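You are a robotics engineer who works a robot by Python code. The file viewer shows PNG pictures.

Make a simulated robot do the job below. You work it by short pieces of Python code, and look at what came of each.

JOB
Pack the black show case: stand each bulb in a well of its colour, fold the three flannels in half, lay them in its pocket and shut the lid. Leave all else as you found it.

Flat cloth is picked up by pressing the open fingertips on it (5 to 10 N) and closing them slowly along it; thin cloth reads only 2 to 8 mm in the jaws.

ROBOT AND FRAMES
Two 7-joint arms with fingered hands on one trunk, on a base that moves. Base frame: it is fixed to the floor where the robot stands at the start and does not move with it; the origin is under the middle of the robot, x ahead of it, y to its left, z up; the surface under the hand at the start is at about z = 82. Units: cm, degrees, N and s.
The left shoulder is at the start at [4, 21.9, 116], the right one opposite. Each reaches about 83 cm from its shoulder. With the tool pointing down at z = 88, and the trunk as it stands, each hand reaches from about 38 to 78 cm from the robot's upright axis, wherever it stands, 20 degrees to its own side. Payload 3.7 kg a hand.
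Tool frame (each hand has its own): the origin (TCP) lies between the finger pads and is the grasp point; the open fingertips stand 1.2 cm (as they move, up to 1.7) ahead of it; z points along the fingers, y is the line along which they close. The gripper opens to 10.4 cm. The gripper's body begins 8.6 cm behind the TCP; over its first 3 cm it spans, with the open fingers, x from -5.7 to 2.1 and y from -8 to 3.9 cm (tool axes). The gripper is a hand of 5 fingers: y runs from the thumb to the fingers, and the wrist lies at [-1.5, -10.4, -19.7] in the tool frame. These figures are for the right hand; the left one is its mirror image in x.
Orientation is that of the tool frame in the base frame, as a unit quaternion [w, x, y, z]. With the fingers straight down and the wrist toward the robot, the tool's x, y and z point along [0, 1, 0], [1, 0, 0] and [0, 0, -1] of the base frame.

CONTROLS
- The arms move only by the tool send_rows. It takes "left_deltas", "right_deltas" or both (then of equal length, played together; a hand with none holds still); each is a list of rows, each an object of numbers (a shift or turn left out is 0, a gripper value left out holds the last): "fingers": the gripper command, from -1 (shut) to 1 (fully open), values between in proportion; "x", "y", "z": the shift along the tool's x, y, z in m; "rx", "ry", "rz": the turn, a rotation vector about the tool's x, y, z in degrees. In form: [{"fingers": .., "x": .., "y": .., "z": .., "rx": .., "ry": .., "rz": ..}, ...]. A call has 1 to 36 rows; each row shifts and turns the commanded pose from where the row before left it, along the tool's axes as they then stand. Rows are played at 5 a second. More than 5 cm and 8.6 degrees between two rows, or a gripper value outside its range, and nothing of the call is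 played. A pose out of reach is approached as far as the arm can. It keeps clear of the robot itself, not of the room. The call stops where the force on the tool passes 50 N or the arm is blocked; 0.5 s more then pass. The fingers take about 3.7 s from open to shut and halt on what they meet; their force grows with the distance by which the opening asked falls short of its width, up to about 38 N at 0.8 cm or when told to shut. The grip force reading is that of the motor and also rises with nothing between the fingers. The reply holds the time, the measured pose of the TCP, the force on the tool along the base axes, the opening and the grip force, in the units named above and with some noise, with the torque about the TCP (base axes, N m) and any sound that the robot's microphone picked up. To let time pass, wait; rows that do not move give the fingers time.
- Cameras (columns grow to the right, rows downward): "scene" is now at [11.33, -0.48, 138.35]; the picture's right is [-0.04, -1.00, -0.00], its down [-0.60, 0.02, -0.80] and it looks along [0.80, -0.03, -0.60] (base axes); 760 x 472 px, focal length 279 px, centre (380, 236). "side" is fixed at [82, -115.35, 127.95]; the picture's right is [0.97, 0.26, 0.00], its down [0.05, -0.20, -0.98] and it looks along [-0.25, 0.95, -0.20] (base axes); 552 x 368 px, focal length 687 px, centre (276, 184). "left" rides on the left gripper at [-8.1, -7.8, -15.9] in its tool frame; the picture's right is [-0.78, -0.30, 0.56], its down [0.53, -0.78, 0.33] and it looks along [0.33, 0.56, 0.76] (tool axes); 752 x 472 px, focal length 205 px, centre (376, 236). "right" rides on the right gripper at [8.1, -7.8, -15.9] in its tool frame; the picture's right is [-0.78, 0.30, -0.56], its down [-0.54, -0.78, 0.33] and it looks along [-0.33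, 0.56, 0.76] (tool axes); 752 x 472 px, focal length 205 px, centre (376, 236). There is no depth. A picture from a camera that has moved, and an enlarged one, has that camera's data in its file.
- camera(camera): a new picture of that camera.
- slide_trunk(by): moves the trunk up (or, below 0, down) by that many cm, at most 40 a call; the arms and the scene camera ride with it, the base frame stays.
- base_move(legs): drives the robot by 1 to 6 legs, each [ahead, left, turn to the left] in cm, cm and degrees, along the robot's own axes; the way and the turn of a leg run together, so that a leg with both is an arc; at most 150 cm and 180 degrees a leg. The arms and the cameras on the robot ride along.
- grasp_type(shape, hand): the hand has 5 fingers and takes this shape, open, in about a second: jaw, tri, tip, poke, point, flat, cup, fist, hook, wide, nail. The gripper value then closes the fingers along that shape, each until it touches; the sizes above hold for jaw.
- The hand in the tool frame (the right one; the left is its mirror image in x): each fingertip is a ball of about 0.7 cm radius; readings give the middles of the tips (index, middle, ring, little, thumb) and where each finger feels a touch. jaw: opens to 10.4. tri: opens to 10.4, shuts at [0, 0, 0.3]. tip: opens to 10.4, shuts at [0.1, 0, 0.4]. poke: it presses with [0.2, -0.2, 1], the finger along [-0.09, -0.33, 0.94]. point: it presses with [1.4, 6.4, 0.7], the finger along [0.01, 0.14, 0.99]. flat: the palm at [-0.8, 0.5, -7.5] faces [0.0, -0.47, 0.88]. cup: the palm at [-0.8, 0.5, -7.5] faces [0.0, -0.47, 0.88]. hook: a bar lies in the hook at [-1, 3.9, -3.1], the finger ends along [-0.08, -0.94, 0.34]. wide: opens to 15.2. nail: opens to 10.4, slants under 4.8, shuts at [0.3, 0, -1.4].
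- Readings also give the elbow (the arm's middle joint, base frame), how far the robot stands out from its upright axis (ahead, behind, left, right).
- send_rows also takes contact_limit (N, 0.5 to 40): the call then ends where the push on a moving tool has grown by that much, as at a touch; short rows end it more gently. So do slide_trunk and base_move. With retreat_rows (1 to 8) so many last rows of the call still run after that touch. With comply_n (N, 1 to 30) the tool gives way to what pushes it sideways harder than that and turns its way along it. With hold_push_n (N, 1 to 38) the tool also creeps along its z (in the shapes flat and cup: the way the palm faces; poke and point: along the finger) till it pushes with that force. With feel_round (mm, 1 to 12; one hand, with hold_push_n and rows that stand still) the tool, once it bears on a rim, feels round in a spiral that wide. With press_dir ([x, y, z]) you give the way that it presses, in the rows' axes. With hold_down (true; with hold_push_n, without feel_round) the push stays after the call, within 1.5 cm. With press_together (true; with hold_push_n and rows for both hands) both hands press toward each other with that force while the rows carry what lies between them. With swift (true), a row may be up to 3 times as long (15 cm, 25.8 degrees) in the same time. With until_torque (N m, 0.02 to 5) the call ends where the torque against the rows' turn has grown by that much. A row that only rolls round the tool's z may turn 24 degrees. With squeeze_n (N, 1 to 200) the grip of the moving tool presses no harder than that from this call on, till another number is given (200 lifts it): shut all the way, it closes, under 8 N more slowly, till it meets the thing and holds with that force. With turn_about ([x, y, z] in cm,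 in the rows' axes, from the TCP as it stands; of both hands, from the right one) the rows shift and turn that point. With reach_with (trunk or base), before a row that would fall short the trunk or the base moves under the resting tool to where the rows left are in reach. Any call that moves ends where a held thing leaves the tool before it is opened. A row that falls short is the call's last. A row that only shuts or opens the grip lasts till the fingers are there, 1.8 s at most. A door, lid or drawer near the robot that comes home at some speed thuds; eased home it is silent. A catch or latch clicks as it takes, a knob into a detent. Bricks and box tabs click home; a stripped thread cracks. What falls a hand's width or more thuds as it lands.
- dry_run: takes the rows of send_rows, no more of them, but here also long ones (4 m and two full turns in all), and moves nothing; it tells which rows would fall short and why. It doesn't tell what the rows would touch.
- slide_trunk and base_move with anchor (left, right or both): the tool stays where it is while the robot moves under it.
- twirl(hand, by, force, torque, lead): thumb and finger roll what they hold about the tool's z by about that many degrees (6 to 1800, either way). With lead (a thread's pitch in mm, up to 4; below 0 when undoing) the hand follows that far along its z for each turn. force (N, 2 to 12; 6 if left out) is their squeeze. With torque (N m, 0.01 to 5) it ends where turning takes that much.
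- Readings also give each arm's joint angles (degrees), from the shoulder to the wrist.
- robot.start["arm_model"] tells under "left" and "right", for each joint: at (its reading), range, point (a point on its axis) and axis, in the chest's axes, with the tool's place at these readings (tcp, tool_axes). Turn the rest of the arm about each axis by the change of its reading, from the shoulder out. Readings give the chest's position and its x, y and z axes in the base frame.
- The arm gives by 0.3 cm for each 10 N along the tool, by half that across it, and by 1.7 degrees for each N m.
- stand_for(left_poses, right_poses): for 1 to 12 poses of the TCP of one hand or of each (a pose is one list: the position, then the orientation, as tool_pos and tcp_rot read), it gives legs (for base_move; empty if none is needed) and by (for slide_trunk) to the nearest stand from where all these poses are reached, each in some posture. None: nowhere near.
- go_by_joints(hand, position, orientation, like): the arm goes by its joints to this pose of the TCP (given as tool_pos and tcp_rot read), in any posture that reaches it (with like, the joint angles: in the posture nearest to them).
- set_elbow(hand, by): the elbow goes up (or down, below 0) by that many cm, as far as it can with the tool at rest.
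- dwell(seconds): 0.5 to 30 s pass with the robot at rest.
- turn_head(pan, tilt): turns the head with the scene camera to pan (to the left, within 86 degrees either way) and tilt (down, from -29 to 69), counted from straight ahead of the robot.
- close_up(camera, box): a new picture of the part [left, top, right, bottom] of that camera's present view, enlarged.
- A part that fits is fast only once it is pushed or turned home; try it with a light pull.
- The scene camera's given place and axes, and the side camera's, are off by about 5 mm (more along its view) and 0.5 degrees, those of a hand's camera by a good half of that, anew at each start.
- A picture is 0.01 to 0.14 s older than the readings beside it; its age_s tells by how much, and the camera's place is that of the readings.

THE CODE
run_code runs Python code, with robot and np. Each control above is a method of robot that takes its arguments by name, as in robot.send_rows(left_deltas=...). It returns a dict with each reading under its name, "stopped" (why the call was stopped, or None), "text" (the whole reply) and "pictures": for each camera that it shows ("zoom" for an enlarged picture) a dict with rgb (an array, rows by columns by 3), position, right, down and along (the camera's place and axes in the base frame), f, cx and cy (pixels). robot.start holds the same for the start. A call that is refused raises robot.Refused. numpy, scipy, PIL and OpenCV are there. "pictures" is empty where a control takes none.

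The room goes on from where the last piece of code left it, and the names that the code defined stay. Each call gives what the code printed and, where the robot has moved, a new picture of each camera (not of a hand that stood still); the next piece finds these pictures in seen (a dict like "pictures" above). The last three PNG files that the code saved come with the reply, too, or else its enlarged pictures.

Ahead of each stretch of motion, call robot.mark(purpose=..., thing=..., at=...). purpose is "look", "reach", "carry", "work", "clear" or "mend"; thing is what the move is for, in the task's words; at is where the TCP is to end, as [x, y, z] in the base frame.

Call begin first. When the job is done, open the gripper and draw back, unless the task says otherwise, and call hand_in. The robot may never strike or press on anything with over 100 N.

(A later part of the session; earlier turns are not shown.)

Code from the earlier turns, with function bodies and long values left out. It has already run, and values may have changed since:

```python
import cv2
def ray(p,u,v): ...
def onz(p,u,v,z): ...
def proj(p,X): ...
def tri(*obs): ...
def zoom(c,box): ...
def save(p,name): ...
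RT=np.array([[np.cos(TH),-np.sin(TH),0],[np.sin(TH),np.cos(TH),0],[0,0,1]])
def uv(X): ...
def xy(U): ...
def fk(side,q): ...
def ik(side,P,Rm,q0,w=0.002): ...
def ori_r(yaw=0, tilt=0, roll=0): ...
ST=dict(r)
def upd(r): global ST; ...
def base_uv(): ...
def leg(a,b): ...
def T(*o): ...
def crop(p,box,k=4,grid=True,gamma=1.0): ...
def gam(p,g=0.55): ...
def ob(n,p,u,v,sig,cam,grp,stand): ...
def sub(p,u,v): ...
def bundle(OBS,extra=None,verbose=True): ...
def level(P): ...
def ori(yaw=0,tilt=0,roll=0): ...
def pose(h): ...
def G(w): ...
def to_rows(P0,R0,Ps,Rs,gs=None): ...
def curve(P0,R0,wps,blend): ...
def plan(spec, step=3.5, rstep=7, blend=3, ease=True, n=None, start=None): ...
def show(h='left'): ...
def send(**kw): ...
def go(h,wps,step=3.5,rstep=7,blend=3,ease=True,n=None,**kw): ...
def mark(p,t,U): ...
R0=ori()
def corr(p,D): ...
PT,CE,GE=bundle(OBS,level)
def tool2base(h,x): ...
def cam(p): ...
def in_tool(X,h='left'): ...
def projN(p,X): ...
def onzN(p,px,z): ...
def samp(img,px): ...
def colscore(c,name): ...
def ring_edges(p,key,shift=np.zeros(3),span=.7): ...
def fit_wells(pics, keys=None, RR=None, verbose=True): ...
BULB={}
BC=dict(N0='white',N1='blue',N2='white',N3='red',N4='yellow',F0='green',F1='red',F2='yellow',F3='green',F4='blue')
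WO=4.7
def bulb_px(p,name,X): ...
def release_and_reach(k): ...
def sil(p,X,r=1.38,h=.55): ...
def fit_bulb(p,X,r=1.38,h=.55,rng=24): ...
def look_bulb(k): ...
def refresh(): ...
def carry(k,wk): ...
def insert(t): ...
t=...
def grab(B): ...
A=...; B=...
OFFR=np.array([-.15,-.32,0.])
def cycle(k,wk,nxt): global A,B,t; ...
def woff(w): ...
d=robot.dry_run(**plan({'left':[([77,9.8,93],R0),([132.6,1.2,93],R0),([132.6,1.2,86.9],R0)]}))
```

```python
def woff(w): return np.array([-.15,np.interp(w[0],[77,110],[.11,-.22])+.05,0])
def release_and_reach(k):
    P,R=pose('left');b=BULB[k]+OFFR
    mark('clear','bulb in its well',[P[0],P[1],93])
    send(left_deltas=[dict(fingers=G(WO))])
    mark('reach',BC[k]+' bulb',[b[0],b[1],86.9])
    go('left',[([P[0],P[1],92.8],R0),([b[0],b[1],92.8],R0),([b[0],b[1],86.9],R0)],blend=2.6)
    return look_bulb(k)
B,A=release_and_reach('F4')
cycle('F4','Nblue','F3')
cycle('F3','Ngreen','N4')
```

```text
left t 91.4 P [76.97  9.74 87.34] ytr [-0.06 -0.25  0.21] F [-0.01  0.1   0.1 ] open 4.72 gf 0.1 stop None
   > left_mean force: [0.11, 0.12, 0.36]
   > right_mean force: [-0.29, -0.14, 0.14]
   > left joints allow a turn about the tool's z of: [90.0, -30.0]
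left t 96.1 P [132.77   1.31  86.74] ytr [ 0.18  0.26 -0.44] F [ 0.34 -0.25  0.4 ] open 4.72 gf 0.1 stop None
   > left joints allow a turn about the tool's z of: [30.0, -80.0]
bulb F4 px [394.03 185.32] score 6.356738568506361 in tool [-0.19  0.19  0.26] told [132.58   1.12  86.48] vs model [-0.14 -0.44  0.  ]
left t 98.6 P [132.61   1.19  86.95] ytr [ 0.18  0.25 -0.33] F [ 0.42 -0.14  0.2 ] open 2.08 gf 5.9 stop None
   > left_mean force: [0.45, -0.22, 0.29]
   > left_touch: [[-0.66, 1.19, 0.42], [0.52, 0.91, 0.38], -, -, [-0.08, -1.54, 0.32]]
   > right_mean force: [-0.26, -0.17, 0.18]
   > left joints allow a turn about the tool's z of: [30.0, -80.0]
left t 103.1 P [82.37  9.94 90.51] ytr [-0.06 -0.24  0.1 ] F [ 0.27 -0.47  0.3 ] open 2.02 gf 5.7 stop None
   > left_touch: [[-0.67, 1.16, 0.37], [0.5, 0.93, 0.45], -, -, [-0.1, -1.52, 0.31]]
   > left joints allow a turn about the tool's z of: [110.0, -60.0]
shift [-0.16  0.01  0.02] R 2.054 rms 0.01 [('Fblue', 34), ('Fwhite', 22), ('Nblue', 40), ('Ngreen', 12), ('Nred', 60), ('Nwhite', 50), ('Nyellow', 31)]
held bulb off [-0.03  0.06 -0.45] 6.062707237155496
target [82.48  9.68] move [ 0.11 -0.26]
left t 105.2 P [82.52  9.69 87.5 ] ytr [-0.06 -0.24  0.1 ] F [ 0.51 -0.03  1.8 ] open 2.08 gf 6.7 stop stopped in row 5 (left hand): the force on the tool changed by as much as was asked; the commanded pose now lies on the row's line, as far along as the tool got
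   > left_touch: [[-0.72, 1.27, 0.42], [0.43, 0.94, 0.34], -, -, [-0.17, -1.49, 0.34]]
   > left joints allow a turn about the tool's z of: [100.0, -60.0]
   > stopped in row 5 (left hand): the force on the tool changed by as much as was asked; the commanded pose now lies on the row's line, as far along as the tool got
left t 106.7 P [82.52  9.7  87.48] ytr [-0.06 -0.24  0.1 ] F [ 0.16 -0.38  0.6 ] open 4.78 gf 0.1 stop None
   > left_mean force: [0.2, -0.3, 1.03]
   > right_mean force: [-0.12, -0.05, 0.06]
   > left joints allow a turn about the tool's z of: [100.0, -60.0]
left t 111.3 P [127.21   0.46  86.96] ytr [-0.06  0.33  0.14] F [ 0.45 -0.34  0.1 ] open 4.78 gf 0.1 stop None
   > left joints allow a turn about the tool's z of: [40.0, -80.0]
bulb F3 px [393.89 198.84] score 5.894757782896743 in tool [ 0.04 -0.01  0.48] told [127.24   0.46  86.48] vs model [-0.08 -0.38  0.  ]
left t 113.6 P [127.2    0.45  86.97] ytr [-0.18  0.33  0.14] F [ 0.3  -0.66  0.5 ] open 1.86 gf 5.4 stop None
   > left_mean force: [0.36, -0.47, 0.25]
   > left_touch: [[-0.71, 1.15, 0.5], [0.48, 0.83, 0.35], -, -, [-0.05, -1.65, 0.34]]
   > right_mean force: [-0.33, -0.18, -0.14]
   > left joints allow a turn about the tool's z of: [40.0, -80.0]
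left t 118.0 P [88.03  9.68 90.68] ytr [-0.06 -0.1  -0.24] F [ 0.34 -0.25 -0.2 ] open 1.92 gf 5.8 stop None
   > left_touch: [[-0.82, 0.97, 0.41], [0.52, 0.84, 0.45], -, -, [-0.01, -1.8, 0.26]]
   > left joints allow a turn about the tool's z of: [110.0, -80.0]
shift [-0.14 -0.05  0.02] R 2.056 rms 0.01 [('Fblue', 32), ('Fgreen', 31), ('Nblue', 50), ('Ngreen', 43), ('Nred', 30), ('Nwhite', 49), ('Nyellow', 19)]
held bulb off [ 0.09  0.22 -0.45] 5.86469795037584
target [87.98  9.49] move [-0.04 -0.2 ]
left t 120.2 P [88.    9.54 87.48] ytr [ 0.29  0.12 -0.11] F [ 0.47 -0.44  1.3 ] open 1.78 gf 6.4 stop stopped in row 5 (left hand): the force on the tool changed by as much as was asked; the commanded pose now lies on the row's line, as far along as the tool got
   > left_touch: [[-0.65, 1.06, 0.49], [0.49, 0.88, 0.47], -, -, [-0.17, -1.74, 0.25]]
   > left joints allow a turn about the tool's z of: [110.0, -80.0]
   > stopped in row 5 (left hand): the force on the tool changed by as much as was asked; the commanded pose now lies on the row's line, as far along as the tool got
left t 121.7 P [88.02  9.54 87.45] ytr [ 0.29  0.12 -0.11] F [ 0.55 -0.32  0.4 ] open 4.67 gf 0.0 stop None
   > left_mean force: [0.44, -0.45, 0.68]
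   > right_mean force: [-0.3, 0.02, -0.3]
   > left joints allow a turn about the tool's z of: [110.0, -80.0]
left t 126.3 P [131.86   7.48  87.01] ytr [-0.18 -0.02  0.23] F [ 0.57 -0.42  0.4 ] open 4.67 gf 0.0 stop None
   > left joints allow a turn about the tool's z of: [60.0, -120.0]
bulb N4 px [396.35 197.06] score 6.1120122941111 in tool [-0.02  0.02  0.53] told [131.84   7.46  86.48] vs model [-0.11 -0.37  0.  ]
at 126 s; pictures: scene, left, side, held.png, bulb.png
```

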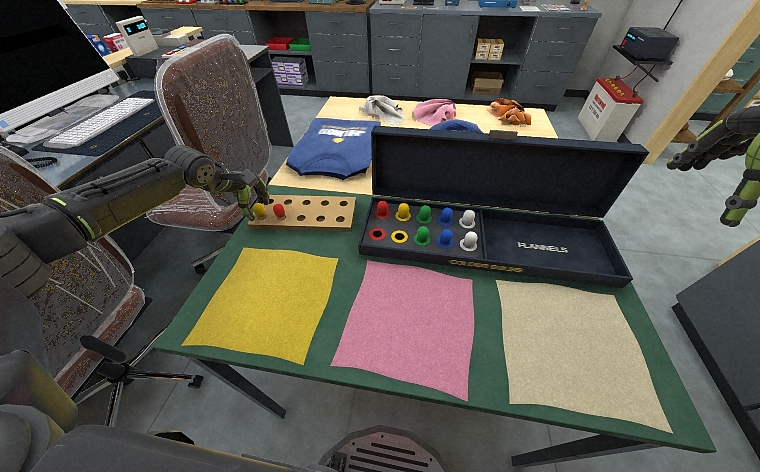

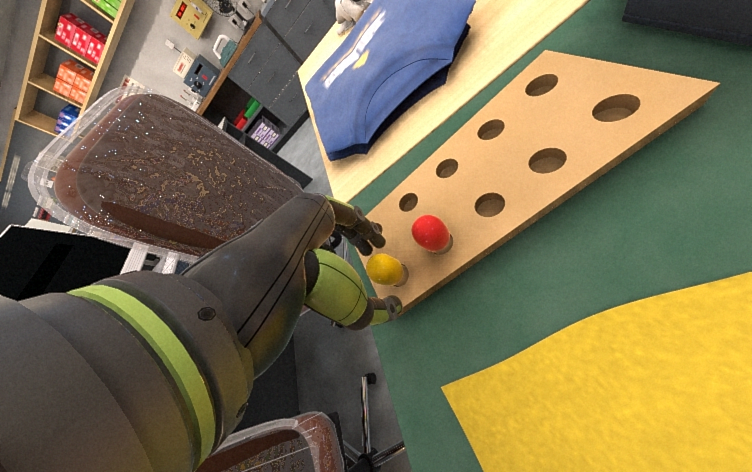

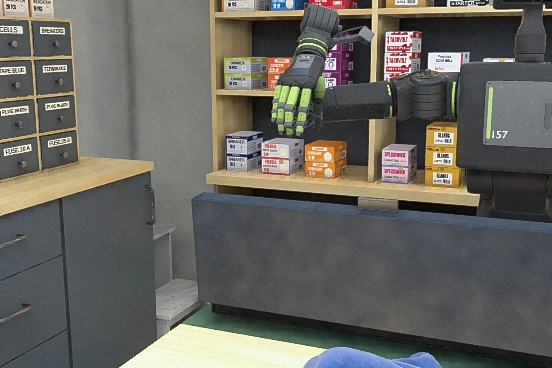

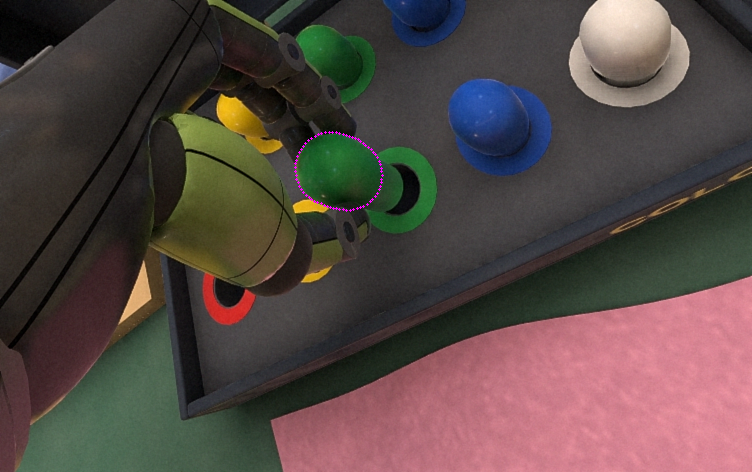

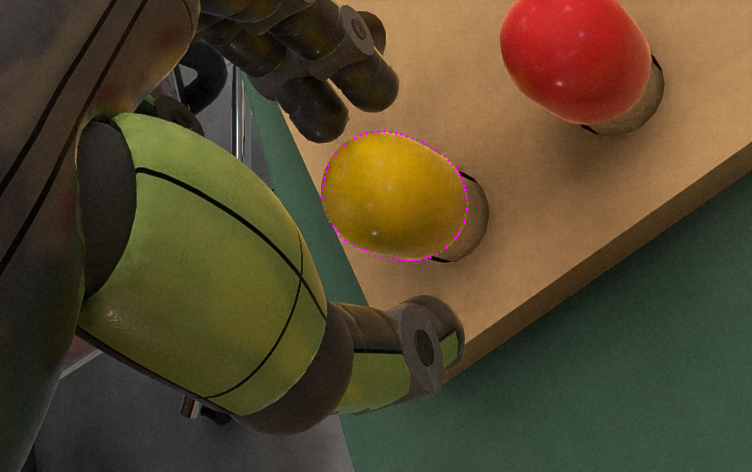

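```python
cycle('N4','Nyellow','N3')
cycle('N3','Nred',None)
```

```text
left t 128.6 P [131.85   7.48  87.  ] ytr [-0.18 -0.02  0.23] F [ 0.24 -0.98  0.4 ] open 2.05 gf 6.4 stop None
   > left_mean force: [0.32, -0.85, 0.51]
   > left_touch: [[-0.69, 1.04, 0.36], [0.66, 0.76, 0.38], -, -, [-0.04, -1.67, 0.26]]
   > right_mean force: [-0.38, 0.01, -0.25]
   > left joints allow a turn about the tool's z of: [60.0, -120.0]
left t 132.9 P [93.66  9.69 90.75] ytr [0.29 0.11 0.01] F [ 0.09 -0.59  0.3 ] open 1.97 gf 7.8 stop None
   > left_touch: [[-0.63, 0.98, 0.47], [0.65, 0.84, 0.38], -, -, [-0.08, -1.8, 0.21]]
   > left joints allow a turn about the tool's z of: [120.0, -100.0]
shift [-0.12 -0.12  0.04] R 2.055 rms 0.009 [('Fgreen', 32), ('Fyellow', 35), ('Nblue', 49), ('Ngreen', 51), ('Nred', 12), ('Nyellow', 45)]
held bulb off [ 0.11  0.17 -0.45] 6.47860667359895
target [93.58  9.52] move [-0.08 -0.17]
left t 135.1 P [93.56  9.51 87.44] ytr [-0.18 -0.    0.  ] F [ 0.13 -0.18  0.6 ] open 2.02 gf 8.2 stop stopped in row 5 (left hand): the force on the tool changed by as much as was asked; the commanded pose now lies on the row's line, as far along as the tool got
   > left_touch: [[-0.75, 1.05, 0.41], [0.65, 0.69, 0.39], -, -, [-0.01, -1.6, 0.17]]
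   > left joints allow a turn about the tool's z of: [120.0, -100.0]
   > stopped in row 5 (left hand): the force on the tool changed by as much as was asked; the commanded pose now lies on the row's line, as far along as the tool got
left t 136.5 P [93.55  9.55 87.43] ytr [-0.18 -0.    0.  ] F [ 0.23 -0.17  0.4 ] open 4.83 gf 0.1 stop None
   > left_mean force: [0.11, -0.11, 0.53]
   > right_mean force: [-0.13, -0.18, -0.14]
   > left joints allow a turn about the tool's z of: [120.0, -100.0]
left t 140.7 P [126.36   6.95  86.83] ytr [-0.18  0.11  0.01] F [ 0.35 -0.35  0.4 ] open 4.83 gf 0.0 stop None
   > left joints allow a turn about the tool's z of: [70.0, -120.0]
bulb N3 px [385.11 194.19] score 6.2171403761308675 in tool [0.16 0.16 0.35] told [126.52   6.79  86.48] vs model [-0.08 -0.38  0.  ]
left t 143.1 P [126.58   6.82  87.  ] ytr [-0.18  0.11  0.01] F [0.1  0.01 1.  ] open 1.89 gf 7.1 stop None
   > left_mean force: [0.17, -0.16, 0.63]
   > left_touch: [[-0.88, 1.4, 0.42], [0.41, 0.71, 0.28], -, -, [-0.22, -1.21, 0.2]]
   > right_mean force: [0.18, -0.21, -0.3]
   > left joints allow a turn about the tool's z of: [70.0, -120.0]
left t 146.8 P [99.31  9.66 90.57] ytr [ 0.4  -0.34 -0.02] F [-0.04 -0.41  0.2 ] open 1.73 gf 7.7 stop None
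   > left_touch: [[-0.85, 1.43, 0.4], [0.33, 0.74, 0.31], -, -, [-0.22, -1.24, 0.26]]
   > left joints allow a turn about the tool's z of: [120.0, -120.0]
shift [-0.11 -0.17  0.04] R 2.054 rms 0.009 [('Fred', 36), ('Fyellow', 31), ('Ngreen', 48), ('Nred', 41), ('Nyellow', 50)]
held bulb off [-0.38 -0.07 -0.45] 6.193834165105744
target [99.68  9.73] move [0.37 0.07]
left t 149.0 P [99.65  9.67 87.5 ] ytr [-0.18 -0.01  0.11] F [ 0.17 -1.19  0.7 ] open 1.81 gf 7.7 stop stopped in row 5 (left hand): the force on the tool changed by as much as was asked; the commanded pose now lies on the row's line, as far along as the tool got
   > left_touch: [[-0.79, 1.39, 0.46], [0.42, 0.61, 0.26], -, -, [-0.29, -1.3, 0.3]]
   > left joints allow a turn about the tool's z of: [120.0, -120.0]
   > stopped in row 5 (left hand): the force on the tool changed by as much as was asked; the commanded pose now lies on the row's line, as far along as the tool got
at 149 s; pictures: scene, left, side, bulb.png, held.png
```

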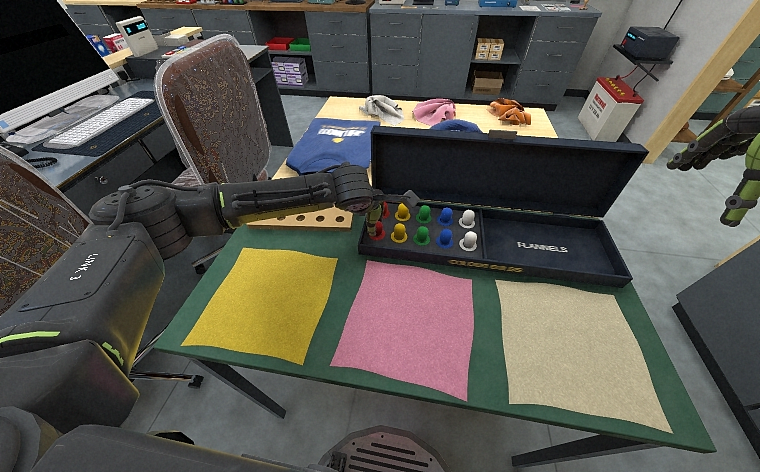

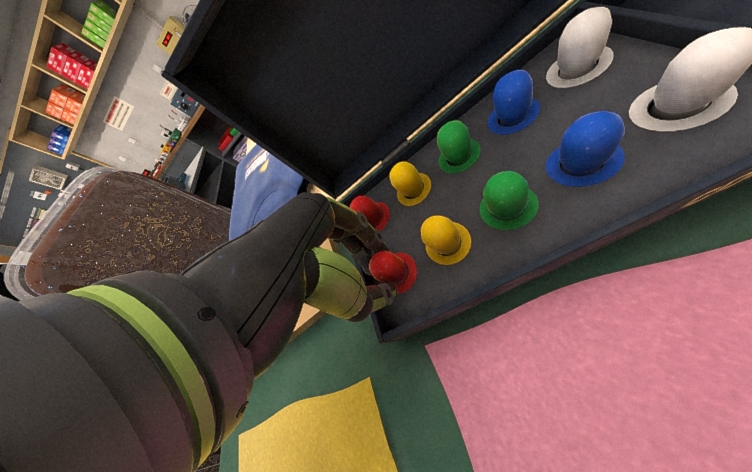

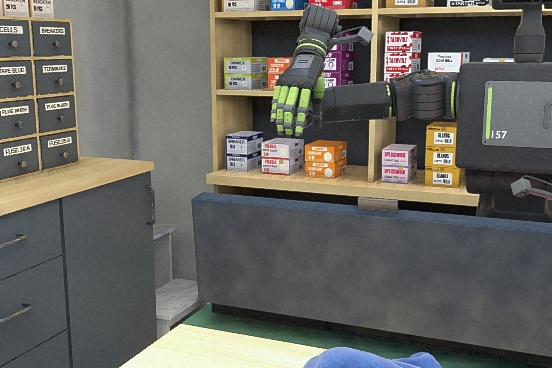

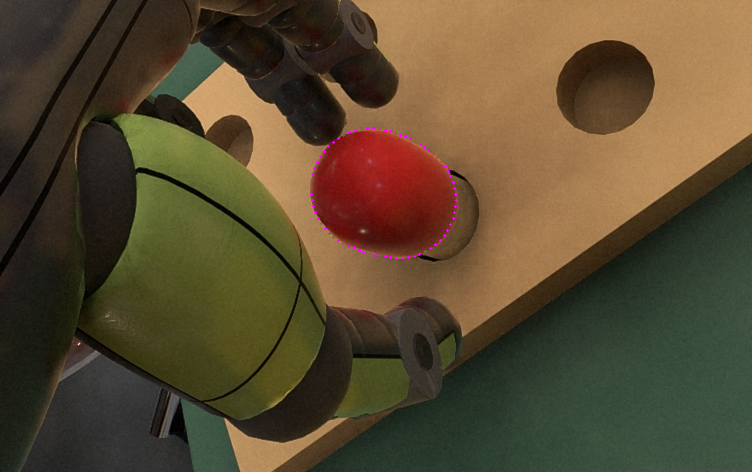

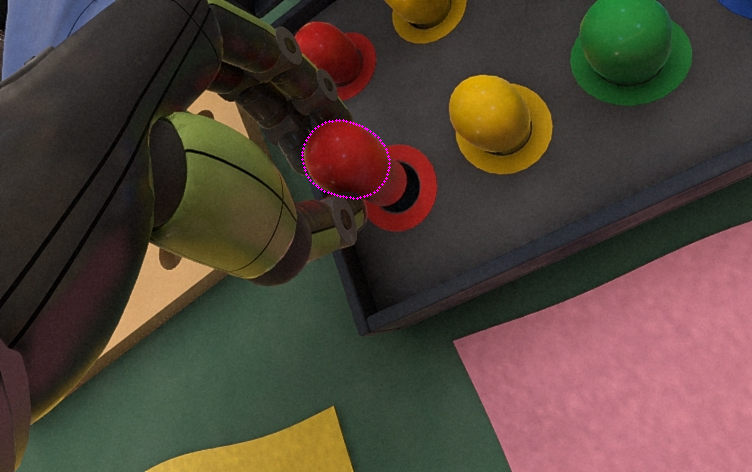

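```python
def rect(p,z,ur,vr,res=.1,D=None):
    q=corr(p,D) if D is not None else p
    us=np.arange(ur[1],ur[0],-res);vs=np.arange(vr[0],vr[1],res);U,Vv=np.meshgrid(us,vs)
    X=np.stack([U,Vv,np.full_like(U,z)],-1)@RT.T;px,w=projN(q,X);px[w<=0]=-10
    im=cv2.remap(np.asarray(p['rgb']).astype(np.uint8),(px[...,0]-.5).astype(np.float32),(px[...,1]-.5).astype(np.float32),cv2.INTER_CUBIC)
    ov=im.copy()
    for u in range(int(np.ceil(ur[0]/5))*5,int(ur[1])+1,5):
        x=int(round((ur[1]-u)/res));cv2.line(ov,(x,0),(x,im.shape[0]),(0,255,255),1);cv2.putText(im,str(u),(x+2,12),0,.4,(255,255,255),1);cv2.putText(ov,str(u),(x+2,12),0,.4,(255,255,255),1)
    for v in range(int(np.ceil(vr[0]/5))*5,int(vr[1])+1,5):
        y=int(round((v-vr[0])/res));cv2.line(ov,(0,y),(im.shape[1],y),(0,255,255),1);cv2.putText(im,str(v),(2,y-2),0,.4,(255,255,255),1);cv2.putText(ov,str(v),(2,y-2),0,.4,(255,255,255),1)
    return cv2.addWeighted(im,.75,ov,.25,0)
DS=CE['scene']+GE['s4']
save(rect(seen['scene'],82.4,(38,142),(-6,48),.1,DS),'top.png')
qL=np.array(ST['left_joint angles']);qR=np.array(ST['right_joint angles'])
for v0 in (73,77):
  print('v0',v0)
  for nm,(lat,v,z,yaw,tilt) in dict(pinch=(10.5,29.8,83.4,10,1),top=(10.5,36,97,10,0),lay=(10.5,23,84,10,-20),re=(9,22,83.4,80,0),re45=(9,22,83.4,45,0),pock=(9,2,84.5,80,0),pock10=(10,2.5,84.5,10,0)).items():
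    a,e=ik('left',np.array([v0-v,lat,z-116]),ori_r(-yaw,tilt),qL);b,e2=ik('right',np.array([v0-v,-lat,z-116]),ori_r(yaw,tilt),qR)
    print(' ',nm,a.round(0),round(e,2),fk('left',a)[2][3]+[0,0,116],b.round(0),round(e2,2))
c=zoom('scene',[320,240,490,410])
save(c,'pink.png')
```

```text
v0 73
  pinch [ 68.  43. -93. 122.  30. -74.  78.] 0.0 [ 26.44  42.24 106.74] [  41.   39.  -61.  122. -157.   83. -122.] 0.0
  top [ 85.  45. -83. 140.  53. -91.  83.] 0.0 [ 27.53  43.01 114.08] [  58.   38.  -55.  140. -135.  108. -112.] 0.0
  lay [ 75.  31. -86.  91.  63. -75.  52.] 0.0 [ 30.92  36.76 108.69] [  57.   27.  -61.   91. -131.   89. -137.] 0.0
  re [ 60.  34. -66.  82.  89. -63. -43.] 0.0 [ 27.87  38.03 102.95] [ 107.   26. -144.  100. -104.    3. -169.] 5.26
  re45 [ 73.  40. -91.  98.  64. -45.  19.] 0.0 [ 28.09  41.03 108.56] [  57.   39.  -69.   98. -121.   56. -169.] 0.0
  pock [ 77.   0. -52.   8.  87. -64. -84.] 4.7 [ 34.91  20.65 110.08] [  82.    5. -144.   15. -161.  -57. -101.] 6.67
  pock10 [ 75.  11. -80.  40.  60. -49.  26.] 0.0 [ 34.28  25.91 108.2 ] [  68.    8.  -60.   41. -136.   55. -160.] 0.0
v0 77
  pinch [ 70.  41. -92. 114.  33. -69.  74.] 0.0 [ 27.41  41.31 107.21] [  44.   36.  -60.  114. -154.   80. -126.] 0.0
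  top [ 85.  44. -83. 132.  54. -87.  77.] 0.0 [ 27.69  42.83 114.07] [  59.   38.  -55.  132. -135.  103. -118.] 0.0
  lay [ 75.  27. -84.  80.  65. -74.  45.] 0.0 [ 31.97  34.51 108.49] [  60.   23.  -61.   80. -130.   86. -143.] 0.0
  re [ 61.  27. -62.  69.  89. -67. -50.] 0.0 [ 29.63  34.85 102.8 ] [ 106.   24. -144.   93. -104.    1. -169.] 6.52
  re45 [ 71.  36. -85.  87.  69. -46.   9.] 0.0 [ 29.19  38.97 107.38] [  76.   36.  -93.   87. -108.   42. -169.] 0.01
  pock [ 77.   0. -54.   8.  90. -59. -85.] 7.45 [ 34.91  20.54 110.08] [  81.    4. -144.   13. -161.  -52. -102.] 8.65
  pock10 [ 77.  -5. -69.   8.  64. -41.   3.] 1.05 [ 34.57  17.62 109.77] [  79.   -1.  -98.   15.  -93.   39. -169.] 1.16
at 149 s; pictures: top.png, pink.png
```

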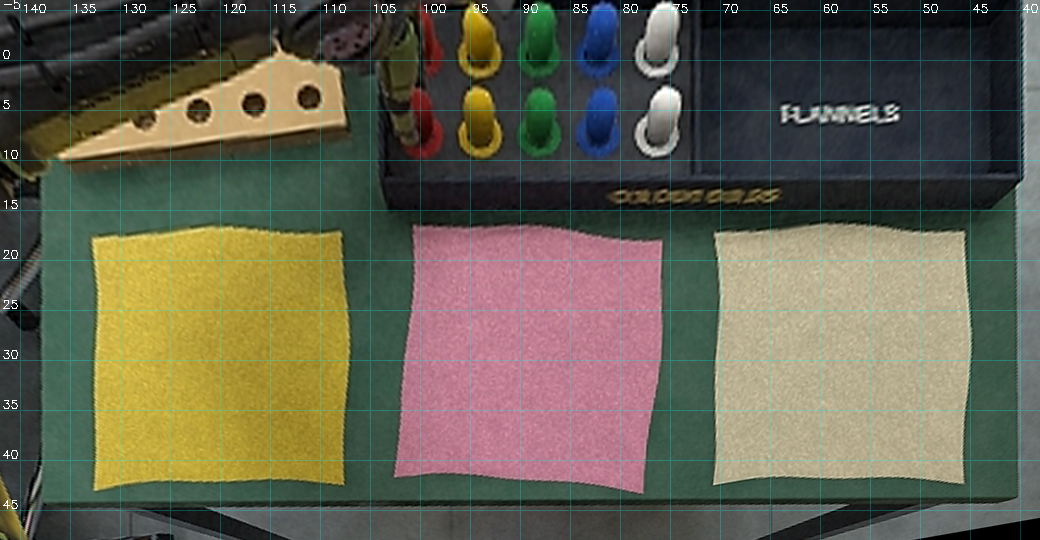

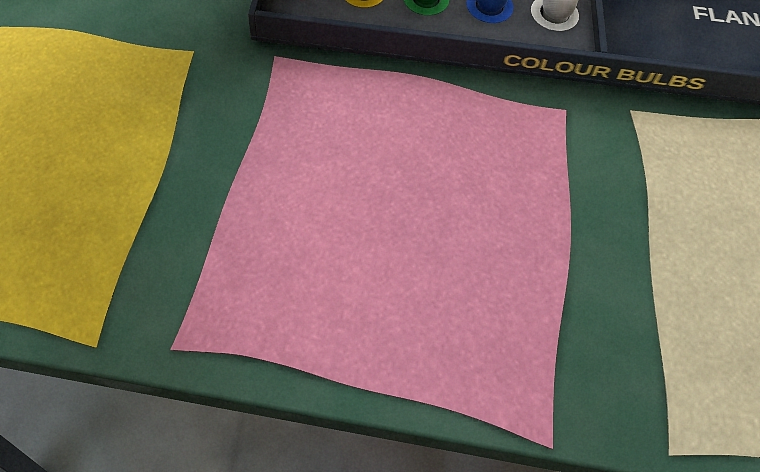

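```python
P,R=pose('left')
mark('clear','red bulb',[P[0],P[1]+3,95])
send(left_deltas=[dict(fingers=G(WO))])
go('left',[([P[0],P[1],92.5],R0),([P[0],P[1]+4,95],R0)],blend=2)
mark('reach','pink flannel',[99.3,29.1,83.5])
r=upd(robot.base_move(legs=[leg(base_uv(),[89,73.5,-90])]));print(r['stopped'],base_uv())
r=upd(robot.grasp_type(shape='tri',hand='right'))
RL=ori(-16,1.2);RR_=ori(8,1.2);WC=5.5
pl=plan({'left':[([99.3,28.9,89],RL,G(WC))],'right':[([78.4,30.7,89],RR_,G(WC))]})
d=robot.dry_run(**pl);print(d['text'])
```

```text
left t 150.5 P [99.66  9.69 87.48] ytr [-0.06 -0.01  0.11] F [ 0.38 -0.55  0.3 ] open 4.72 gf 0.1 stop None
   > left_mean force: [0.26, -0.76, 0.49]
   > right_mean force: [-0.17, -0.35, -0.26]
   > left joints allow a turn about the tool's z of: [120.0, -120.0]
left t 152.1 P [99.71 13.69 94.94] ytr [-0.06 -0.01  0.11] F [-0.13 -0.52  0.3 ] open 4.72 gf 0.1 stop None
   > left joints allow a turn about the tool's z of: [190.0, -130.0]
None [ 89.03  73.53 -90.2 ]
every row is in reach
left fingertips at the last pose, as now bent (base frame): [[100.3, 12.0, 88.7], [102.0, 11.4, 88.7], [105.0, 14.2, 94.5], [106.0, 13.9, 95.2], [103.7, 17.3, 88.6]]
right fingertips at the last pose, as now bent (base frame): [[82.8, 13.5, 89.0], [81.1, 13.4, 88.9], [79.6, 20.2, 94.4], [78.4, 20.5, 94.7], [82.1, 25.2, 88.8]]
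at 155 s; pictures: scene, right, left, side
```

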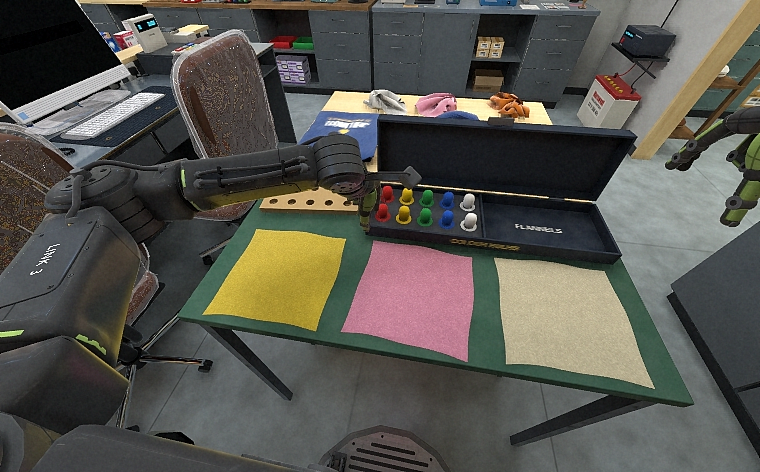

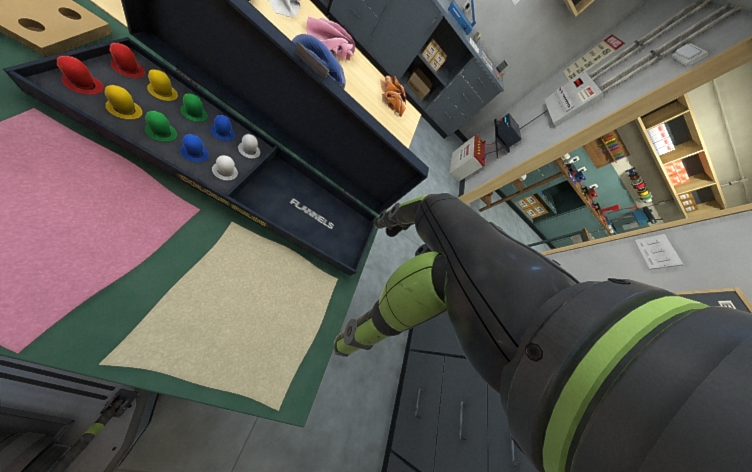

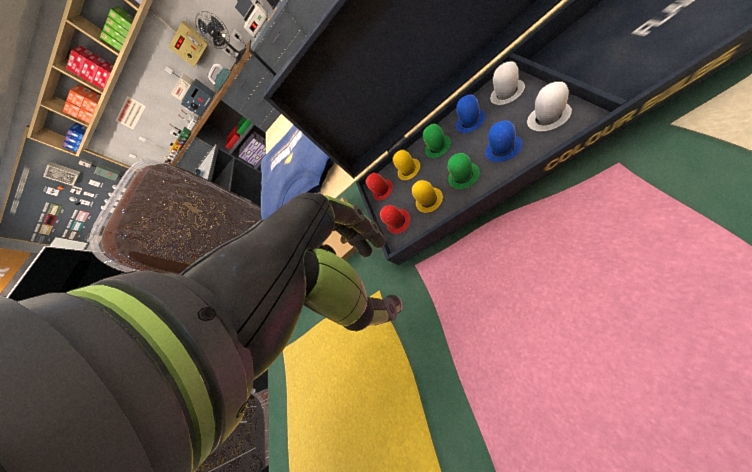

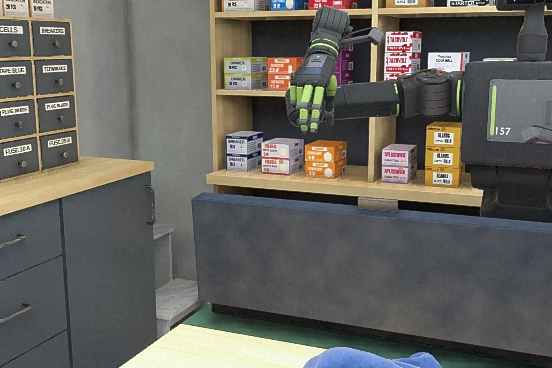

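```python
send(**pl);print(ST['left_joint angles'],ST['right_joint angles'],ST['left_fingertips'],ST['right_fingertips'])
def tops(ur,vr,z=82.4,cams=('left','right'),name='top.png',res=.07):
    ims=[]
    for c_ in cams:
        p=robot.camera(camera=c_)['pictures'][c_];ims.append(rect(p,z,ur,vr,res,DS if c_=='scene' else CE[c_]))
    save(np.hstack(ims),name)
tops((70,108),(10,47))
```

```text
left t 158.2 P [99.26 28.96 89.04] ytr [-16.17   1.08  -0.12] F [ 0.07 -0.49  0.1 ] open 5.43 gf 0.1 stop None
right t 158.2 P [78.43 30.84 89.2 ] ytr [7.74 1.26 0.01] F [ 0.13 -0.18  0.1 ] open 5.51 gf 0.1 stop None
   > left joints allow a turn about the tool's z of: [220.0, -110.0]
   > right joints allow a turn about the tool's z of: [30.0, -50.0]
[74.8, 45.6, -88.9, 124.5, 40.3, -72.0, 69.4] [49.9, 39.2, -62.3, 128.8, -150.2, 92.5, -116.4] [[-0.94, 3.47, 0.33], [0.9, 3.62, 0.4], [2.52, -0.65, -5.48], [3.67, -0.82, -6.2], [0.0, -3.63, 0.32]] [[0.93, 3.49, 0.41], [-0.93, 3.4, 0.36], [-2.45, -0.71, -5.49], [-3.57, -0.77, -6.23], [-0.04, -3.51, 0.32]]
at 158 s; pictures: scene, right, left, side, top.png
```

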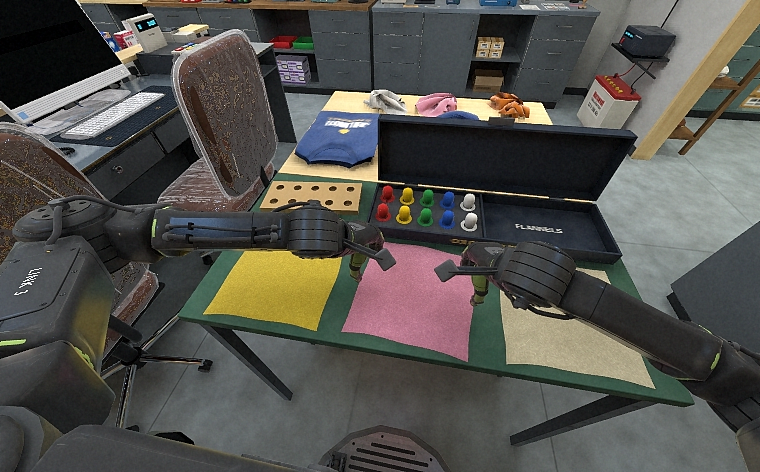

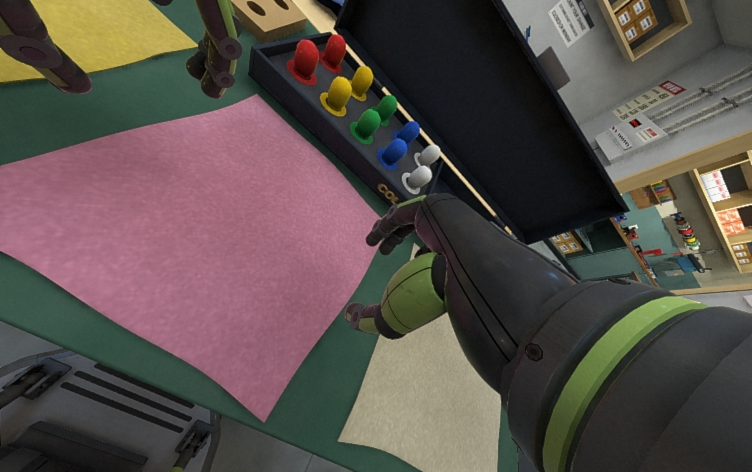

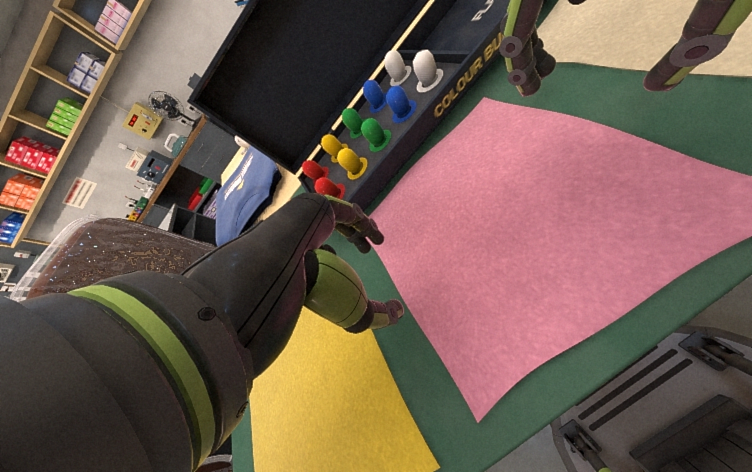

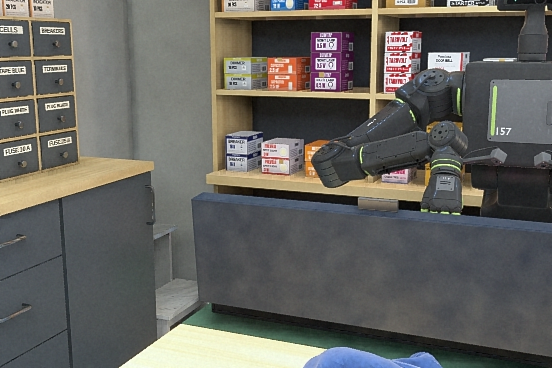

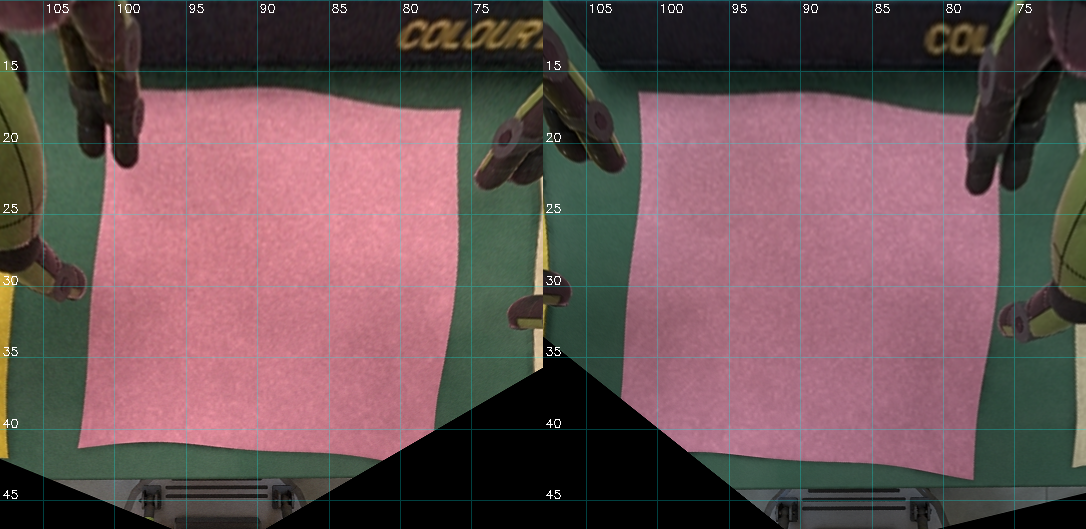

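```python
send(**plan({'left':[([99.4,28.65,84.3],RL)],'right':[([78.4,30.7,84.3],RR_)]},step=2.5))
mark('work','pink flannel',[99.4,28.65,83.3])
send(left_deltas=[{}]*5,right_deltas=[{}]*5,hold_push_n=7,squeeze_n=30)
```

```text
left t 159.4 P [99.47 28.6  84.25] ytr [-16.17   1.39   0.07] F [ 0.2  -0.68  0.4 ] open 5.43 gf 0.1 stop None
right t 159.4 P [78.33 30.69 84.23] ytr [ 8.31  1.26 -0.  ] F [ 0.03 -0.2  -0.2 ] open 5.51 gf 0.0 stop None
   > left joints allow a turn about the tool's z of: [220.0, -110.0]
   > right joints allow a turn about the tool's z of: [40.0, -50.0]
left t 160.6 P [99.39 28.63 83.54] ytr [-16.17   1.42  -0.05] F [ 0.27 -0.47  8.1 ] open 5.45 gf 0.2 stop None
right t 160.6 P [78.44 30.65 83.48] ytr [8.43 1.15 0.11] F [ 0.31 -0.06  8.  ] open 5.54 gf 0.0 stop None
   > left_mean force: [0.25, -0.69, 2.37]
   > right_mean force: [0.12, -0.22, 2.67]
   > left joints allow a turn about the tool's z of: [220.0, -110.0]
   > right joints allow a turn about the tool's z of: [300.0, -50.0]
at 161 s; pictures: scene, right, left, side
```

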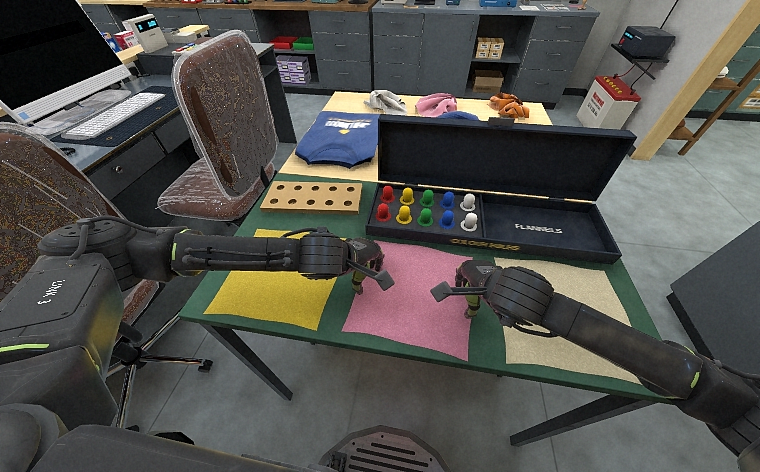

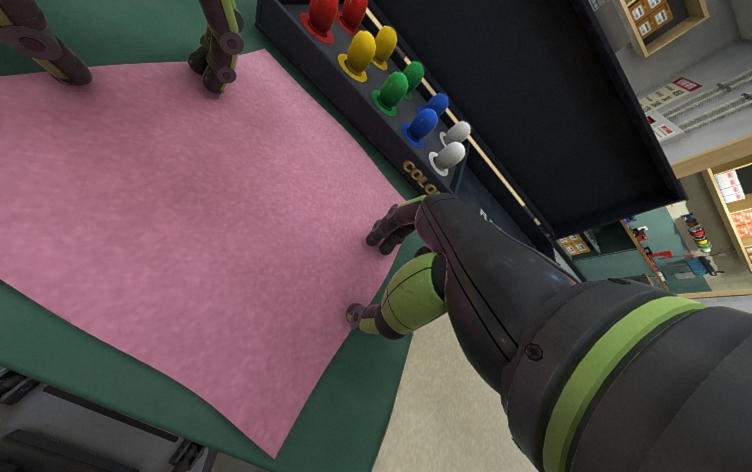

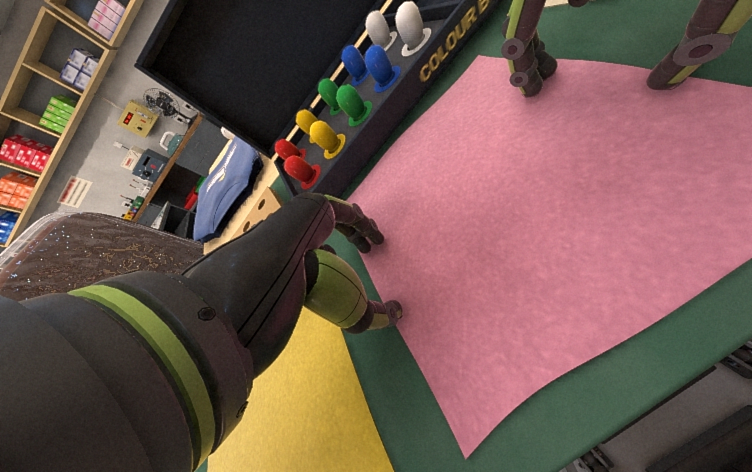

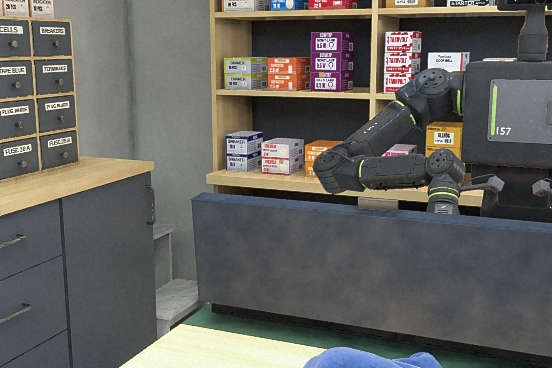

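```python
def cop(h):
    P,R=pose(h);F=R.T@uv(ST[h+'_force']);M=R.T@uv(ST[h+'_torque']);print(h,'centre of pressure in tool x,y',np.array([-M[1]/F[2],M[0]/F[2]])*100)
cop('left');cop('right')
def closing(w0,n): return [dict(fingers=float(g)) for g in np.linspace(G(w0),-1,n+1)[1:]]+[{},{}]
rows=closing(WC,10)
send(left_deltas=rows,right_deltas=rows,hold_push_n=7,squeeze_n=30)
print(ST['left_fingertips'],ST['right_fingertips'])
z1=zoom('left',[320,180,520,380]);z2=zoom('right',[230,180,430,380])
```

```text
left centre of pressure in tool x,y [-0.32 -4.88]
right centre of pressure in tool x,y [-0.86 -4.38]
left t 161.8 P [99.3  28.32 83.51] ytr [-16.17   1.53  -0.02] F [-0.77 -2.33  4.3 ] open 4.29 gf 0.0 stop stopped in row 2 (right hand): the held thing left the tool; the commanded pose is now the measured one
right t 161.8 P [78.49 30.33 83.52] ytr [8.31 1.26 0.11] F [ 0.91 -3.51  5.  ] open 4.37 gf 0.1 stop stopped in row 2 (right hand): the held thing left the tool; the commanded pose is now the measured one
   > left_mean force: [-0.33, -0.17, 3.85]
   > right_mean force: [0.33, 1.02, 3.36]
   > left joints allow a turn about the tool's z of: [220.0, -110.0]
   > right joints allow a turn about the tool's z of: [300.0, -50.0]
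   > stopped in row 2 (right hand): the held thing left the tool; the commanded pose is now the measured one
[[-0.9, 3.32, 0.39], [0.87, 2.91, 0.4], [2.53, -0.68, -5.63], [3.67, -0.82, -6.2], [0.02, -2.69, 0.16]] [[0.99, 3.22, 0.37], [-0.9, 3.0, 0.4], [-2.46, -0.69, -5.66], [-3.57, -0.77, -6.23], [-0.04, -2.66, 0.16]]
at 162 s; pictures: scene, right, left, side, 150_zoom.png, 151_zoom.png
```

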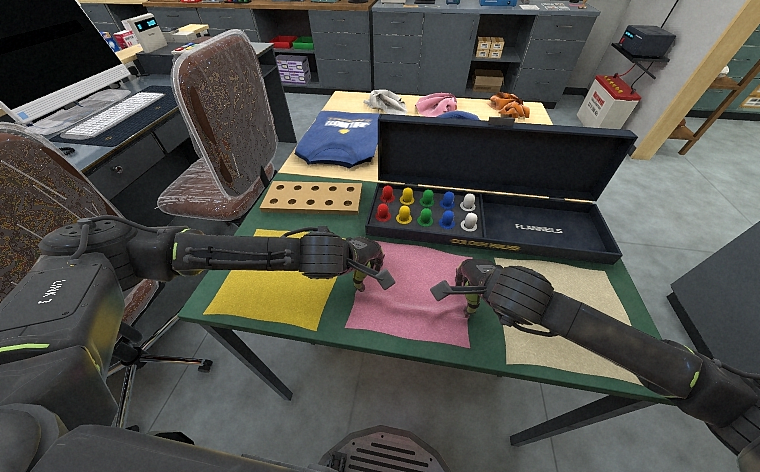

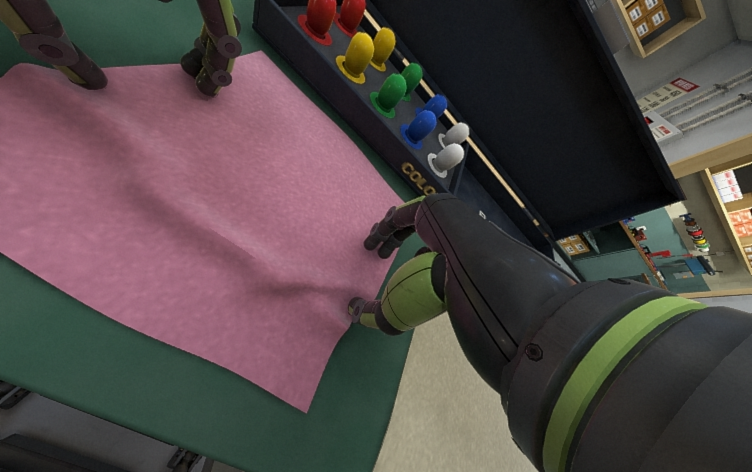

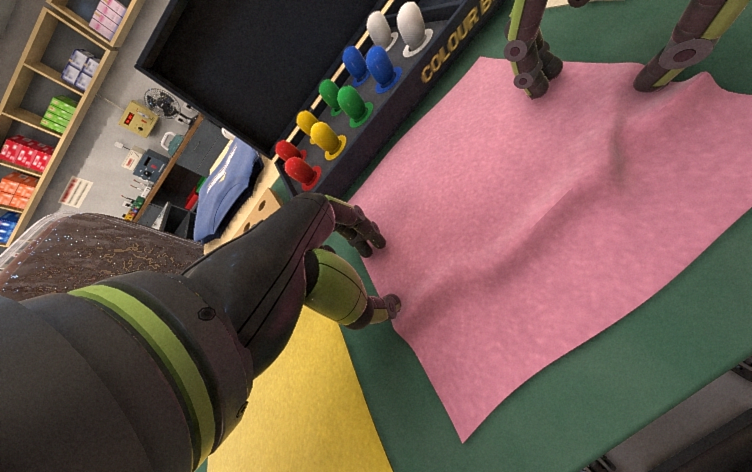

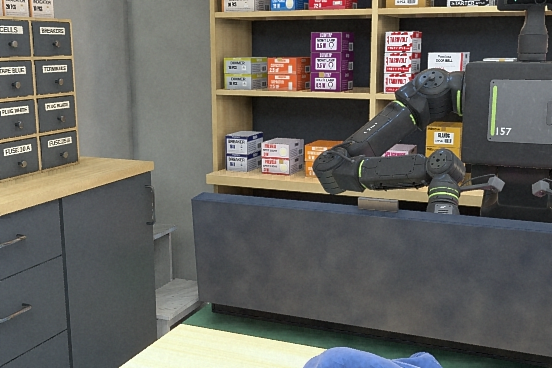

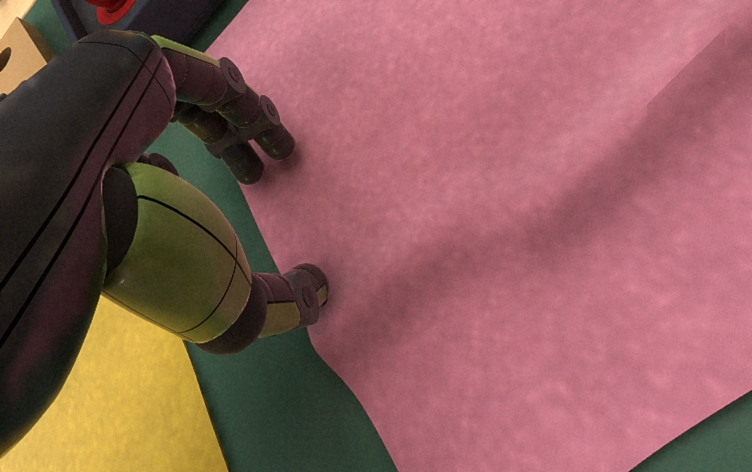

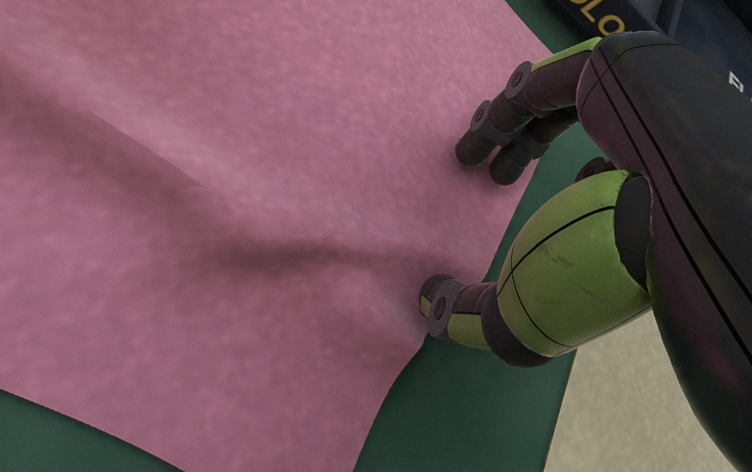

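```python
cop('left');cop('right');print(ST['text'])
tops((70,108),(10,47))
save(zoom('scene',[330,240,490,370]),'sc.png')
```

```text
left centre of pressure in tool x,y [-0.6  -4.15]
right centre of pressure in tool x,y [ 0.41 -2.64]
time: 161.8
left_tool_pos: [102.32, 13.87, 83.51]
left_tcp_rot: [0.013, 0.977, -0.211, -0.003]
left_force: [-1.1, -2.2, 4.3]
left_mean force: [-0.33, -0.17, 3.85]
left_torque: [0.17, -0.05, -0.03]
left_opening: 4.29
left_finger_force: 0.0
left_shape: tri
left_fingertips: [[-0.9, 3.32, 0.39], [0.87, 2.91, 0.4], [2.53, -0.68, -5.63], [3.67, -0.82, -6.2], [0.02, -2.69, 0.16]]
left_joint angles: [67.7, 44.4, -91.3, 119.6, 31.3, -66.9, 70.3]
left_elbow: [137.01, 27.81, 107.18]
right_tool_pos: [82.01, 18.83, 83.52]
right_tcp_rot: [0.011, 1.0, 0.001, 0.001]
right_force: [0.4, -3.6, 5.0]
right_mean force: [0.33, 1.02, 3.36]
right_torque: [0.13, -0.02, -0.01]
right_opening: 4.37
right_finger_force: 0.1
right_shape: tri
right_fingertips: [[0.99, 3.22, 0.37], [-0.9, 3.0, 0.4], [-2.46, -0.69, -5.66], [-3.57, -0.77, -6.23], [-0.04, -2.66, 0.16]]
right_joint angles: [44.6, 39.9, -66.8, 123.7, -157.4, 83.5, -116.1]
right_elbow: [54.82, 43.59, 98.79]
left joints allow a turn about the tool's z of: [220.0, -110.0]
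right joints allow a turn about the tool's z of: [300.0, -50.0]
trunk travel left (down, up): [-40.0, 7.1]
robot x, y, heading: [98.6, 60.04, -98.4]
stands out: [51.0, 34.0, 49.0, 48.0]
chest position: [98.5, 59.72, 116.32]
chest axes: [[-0.1438, -0.9896, -0.002], [0.9896, -0.1438, -0.0001], [-0.0002, -0.002, 1.0]]
head pan, tilt: [10.1, 48.0]
stopped in row 2 (right hand): the held thing left the tool; the commanded pose is now the measured one
at 162 s; pictures: top.png, sc.png
```

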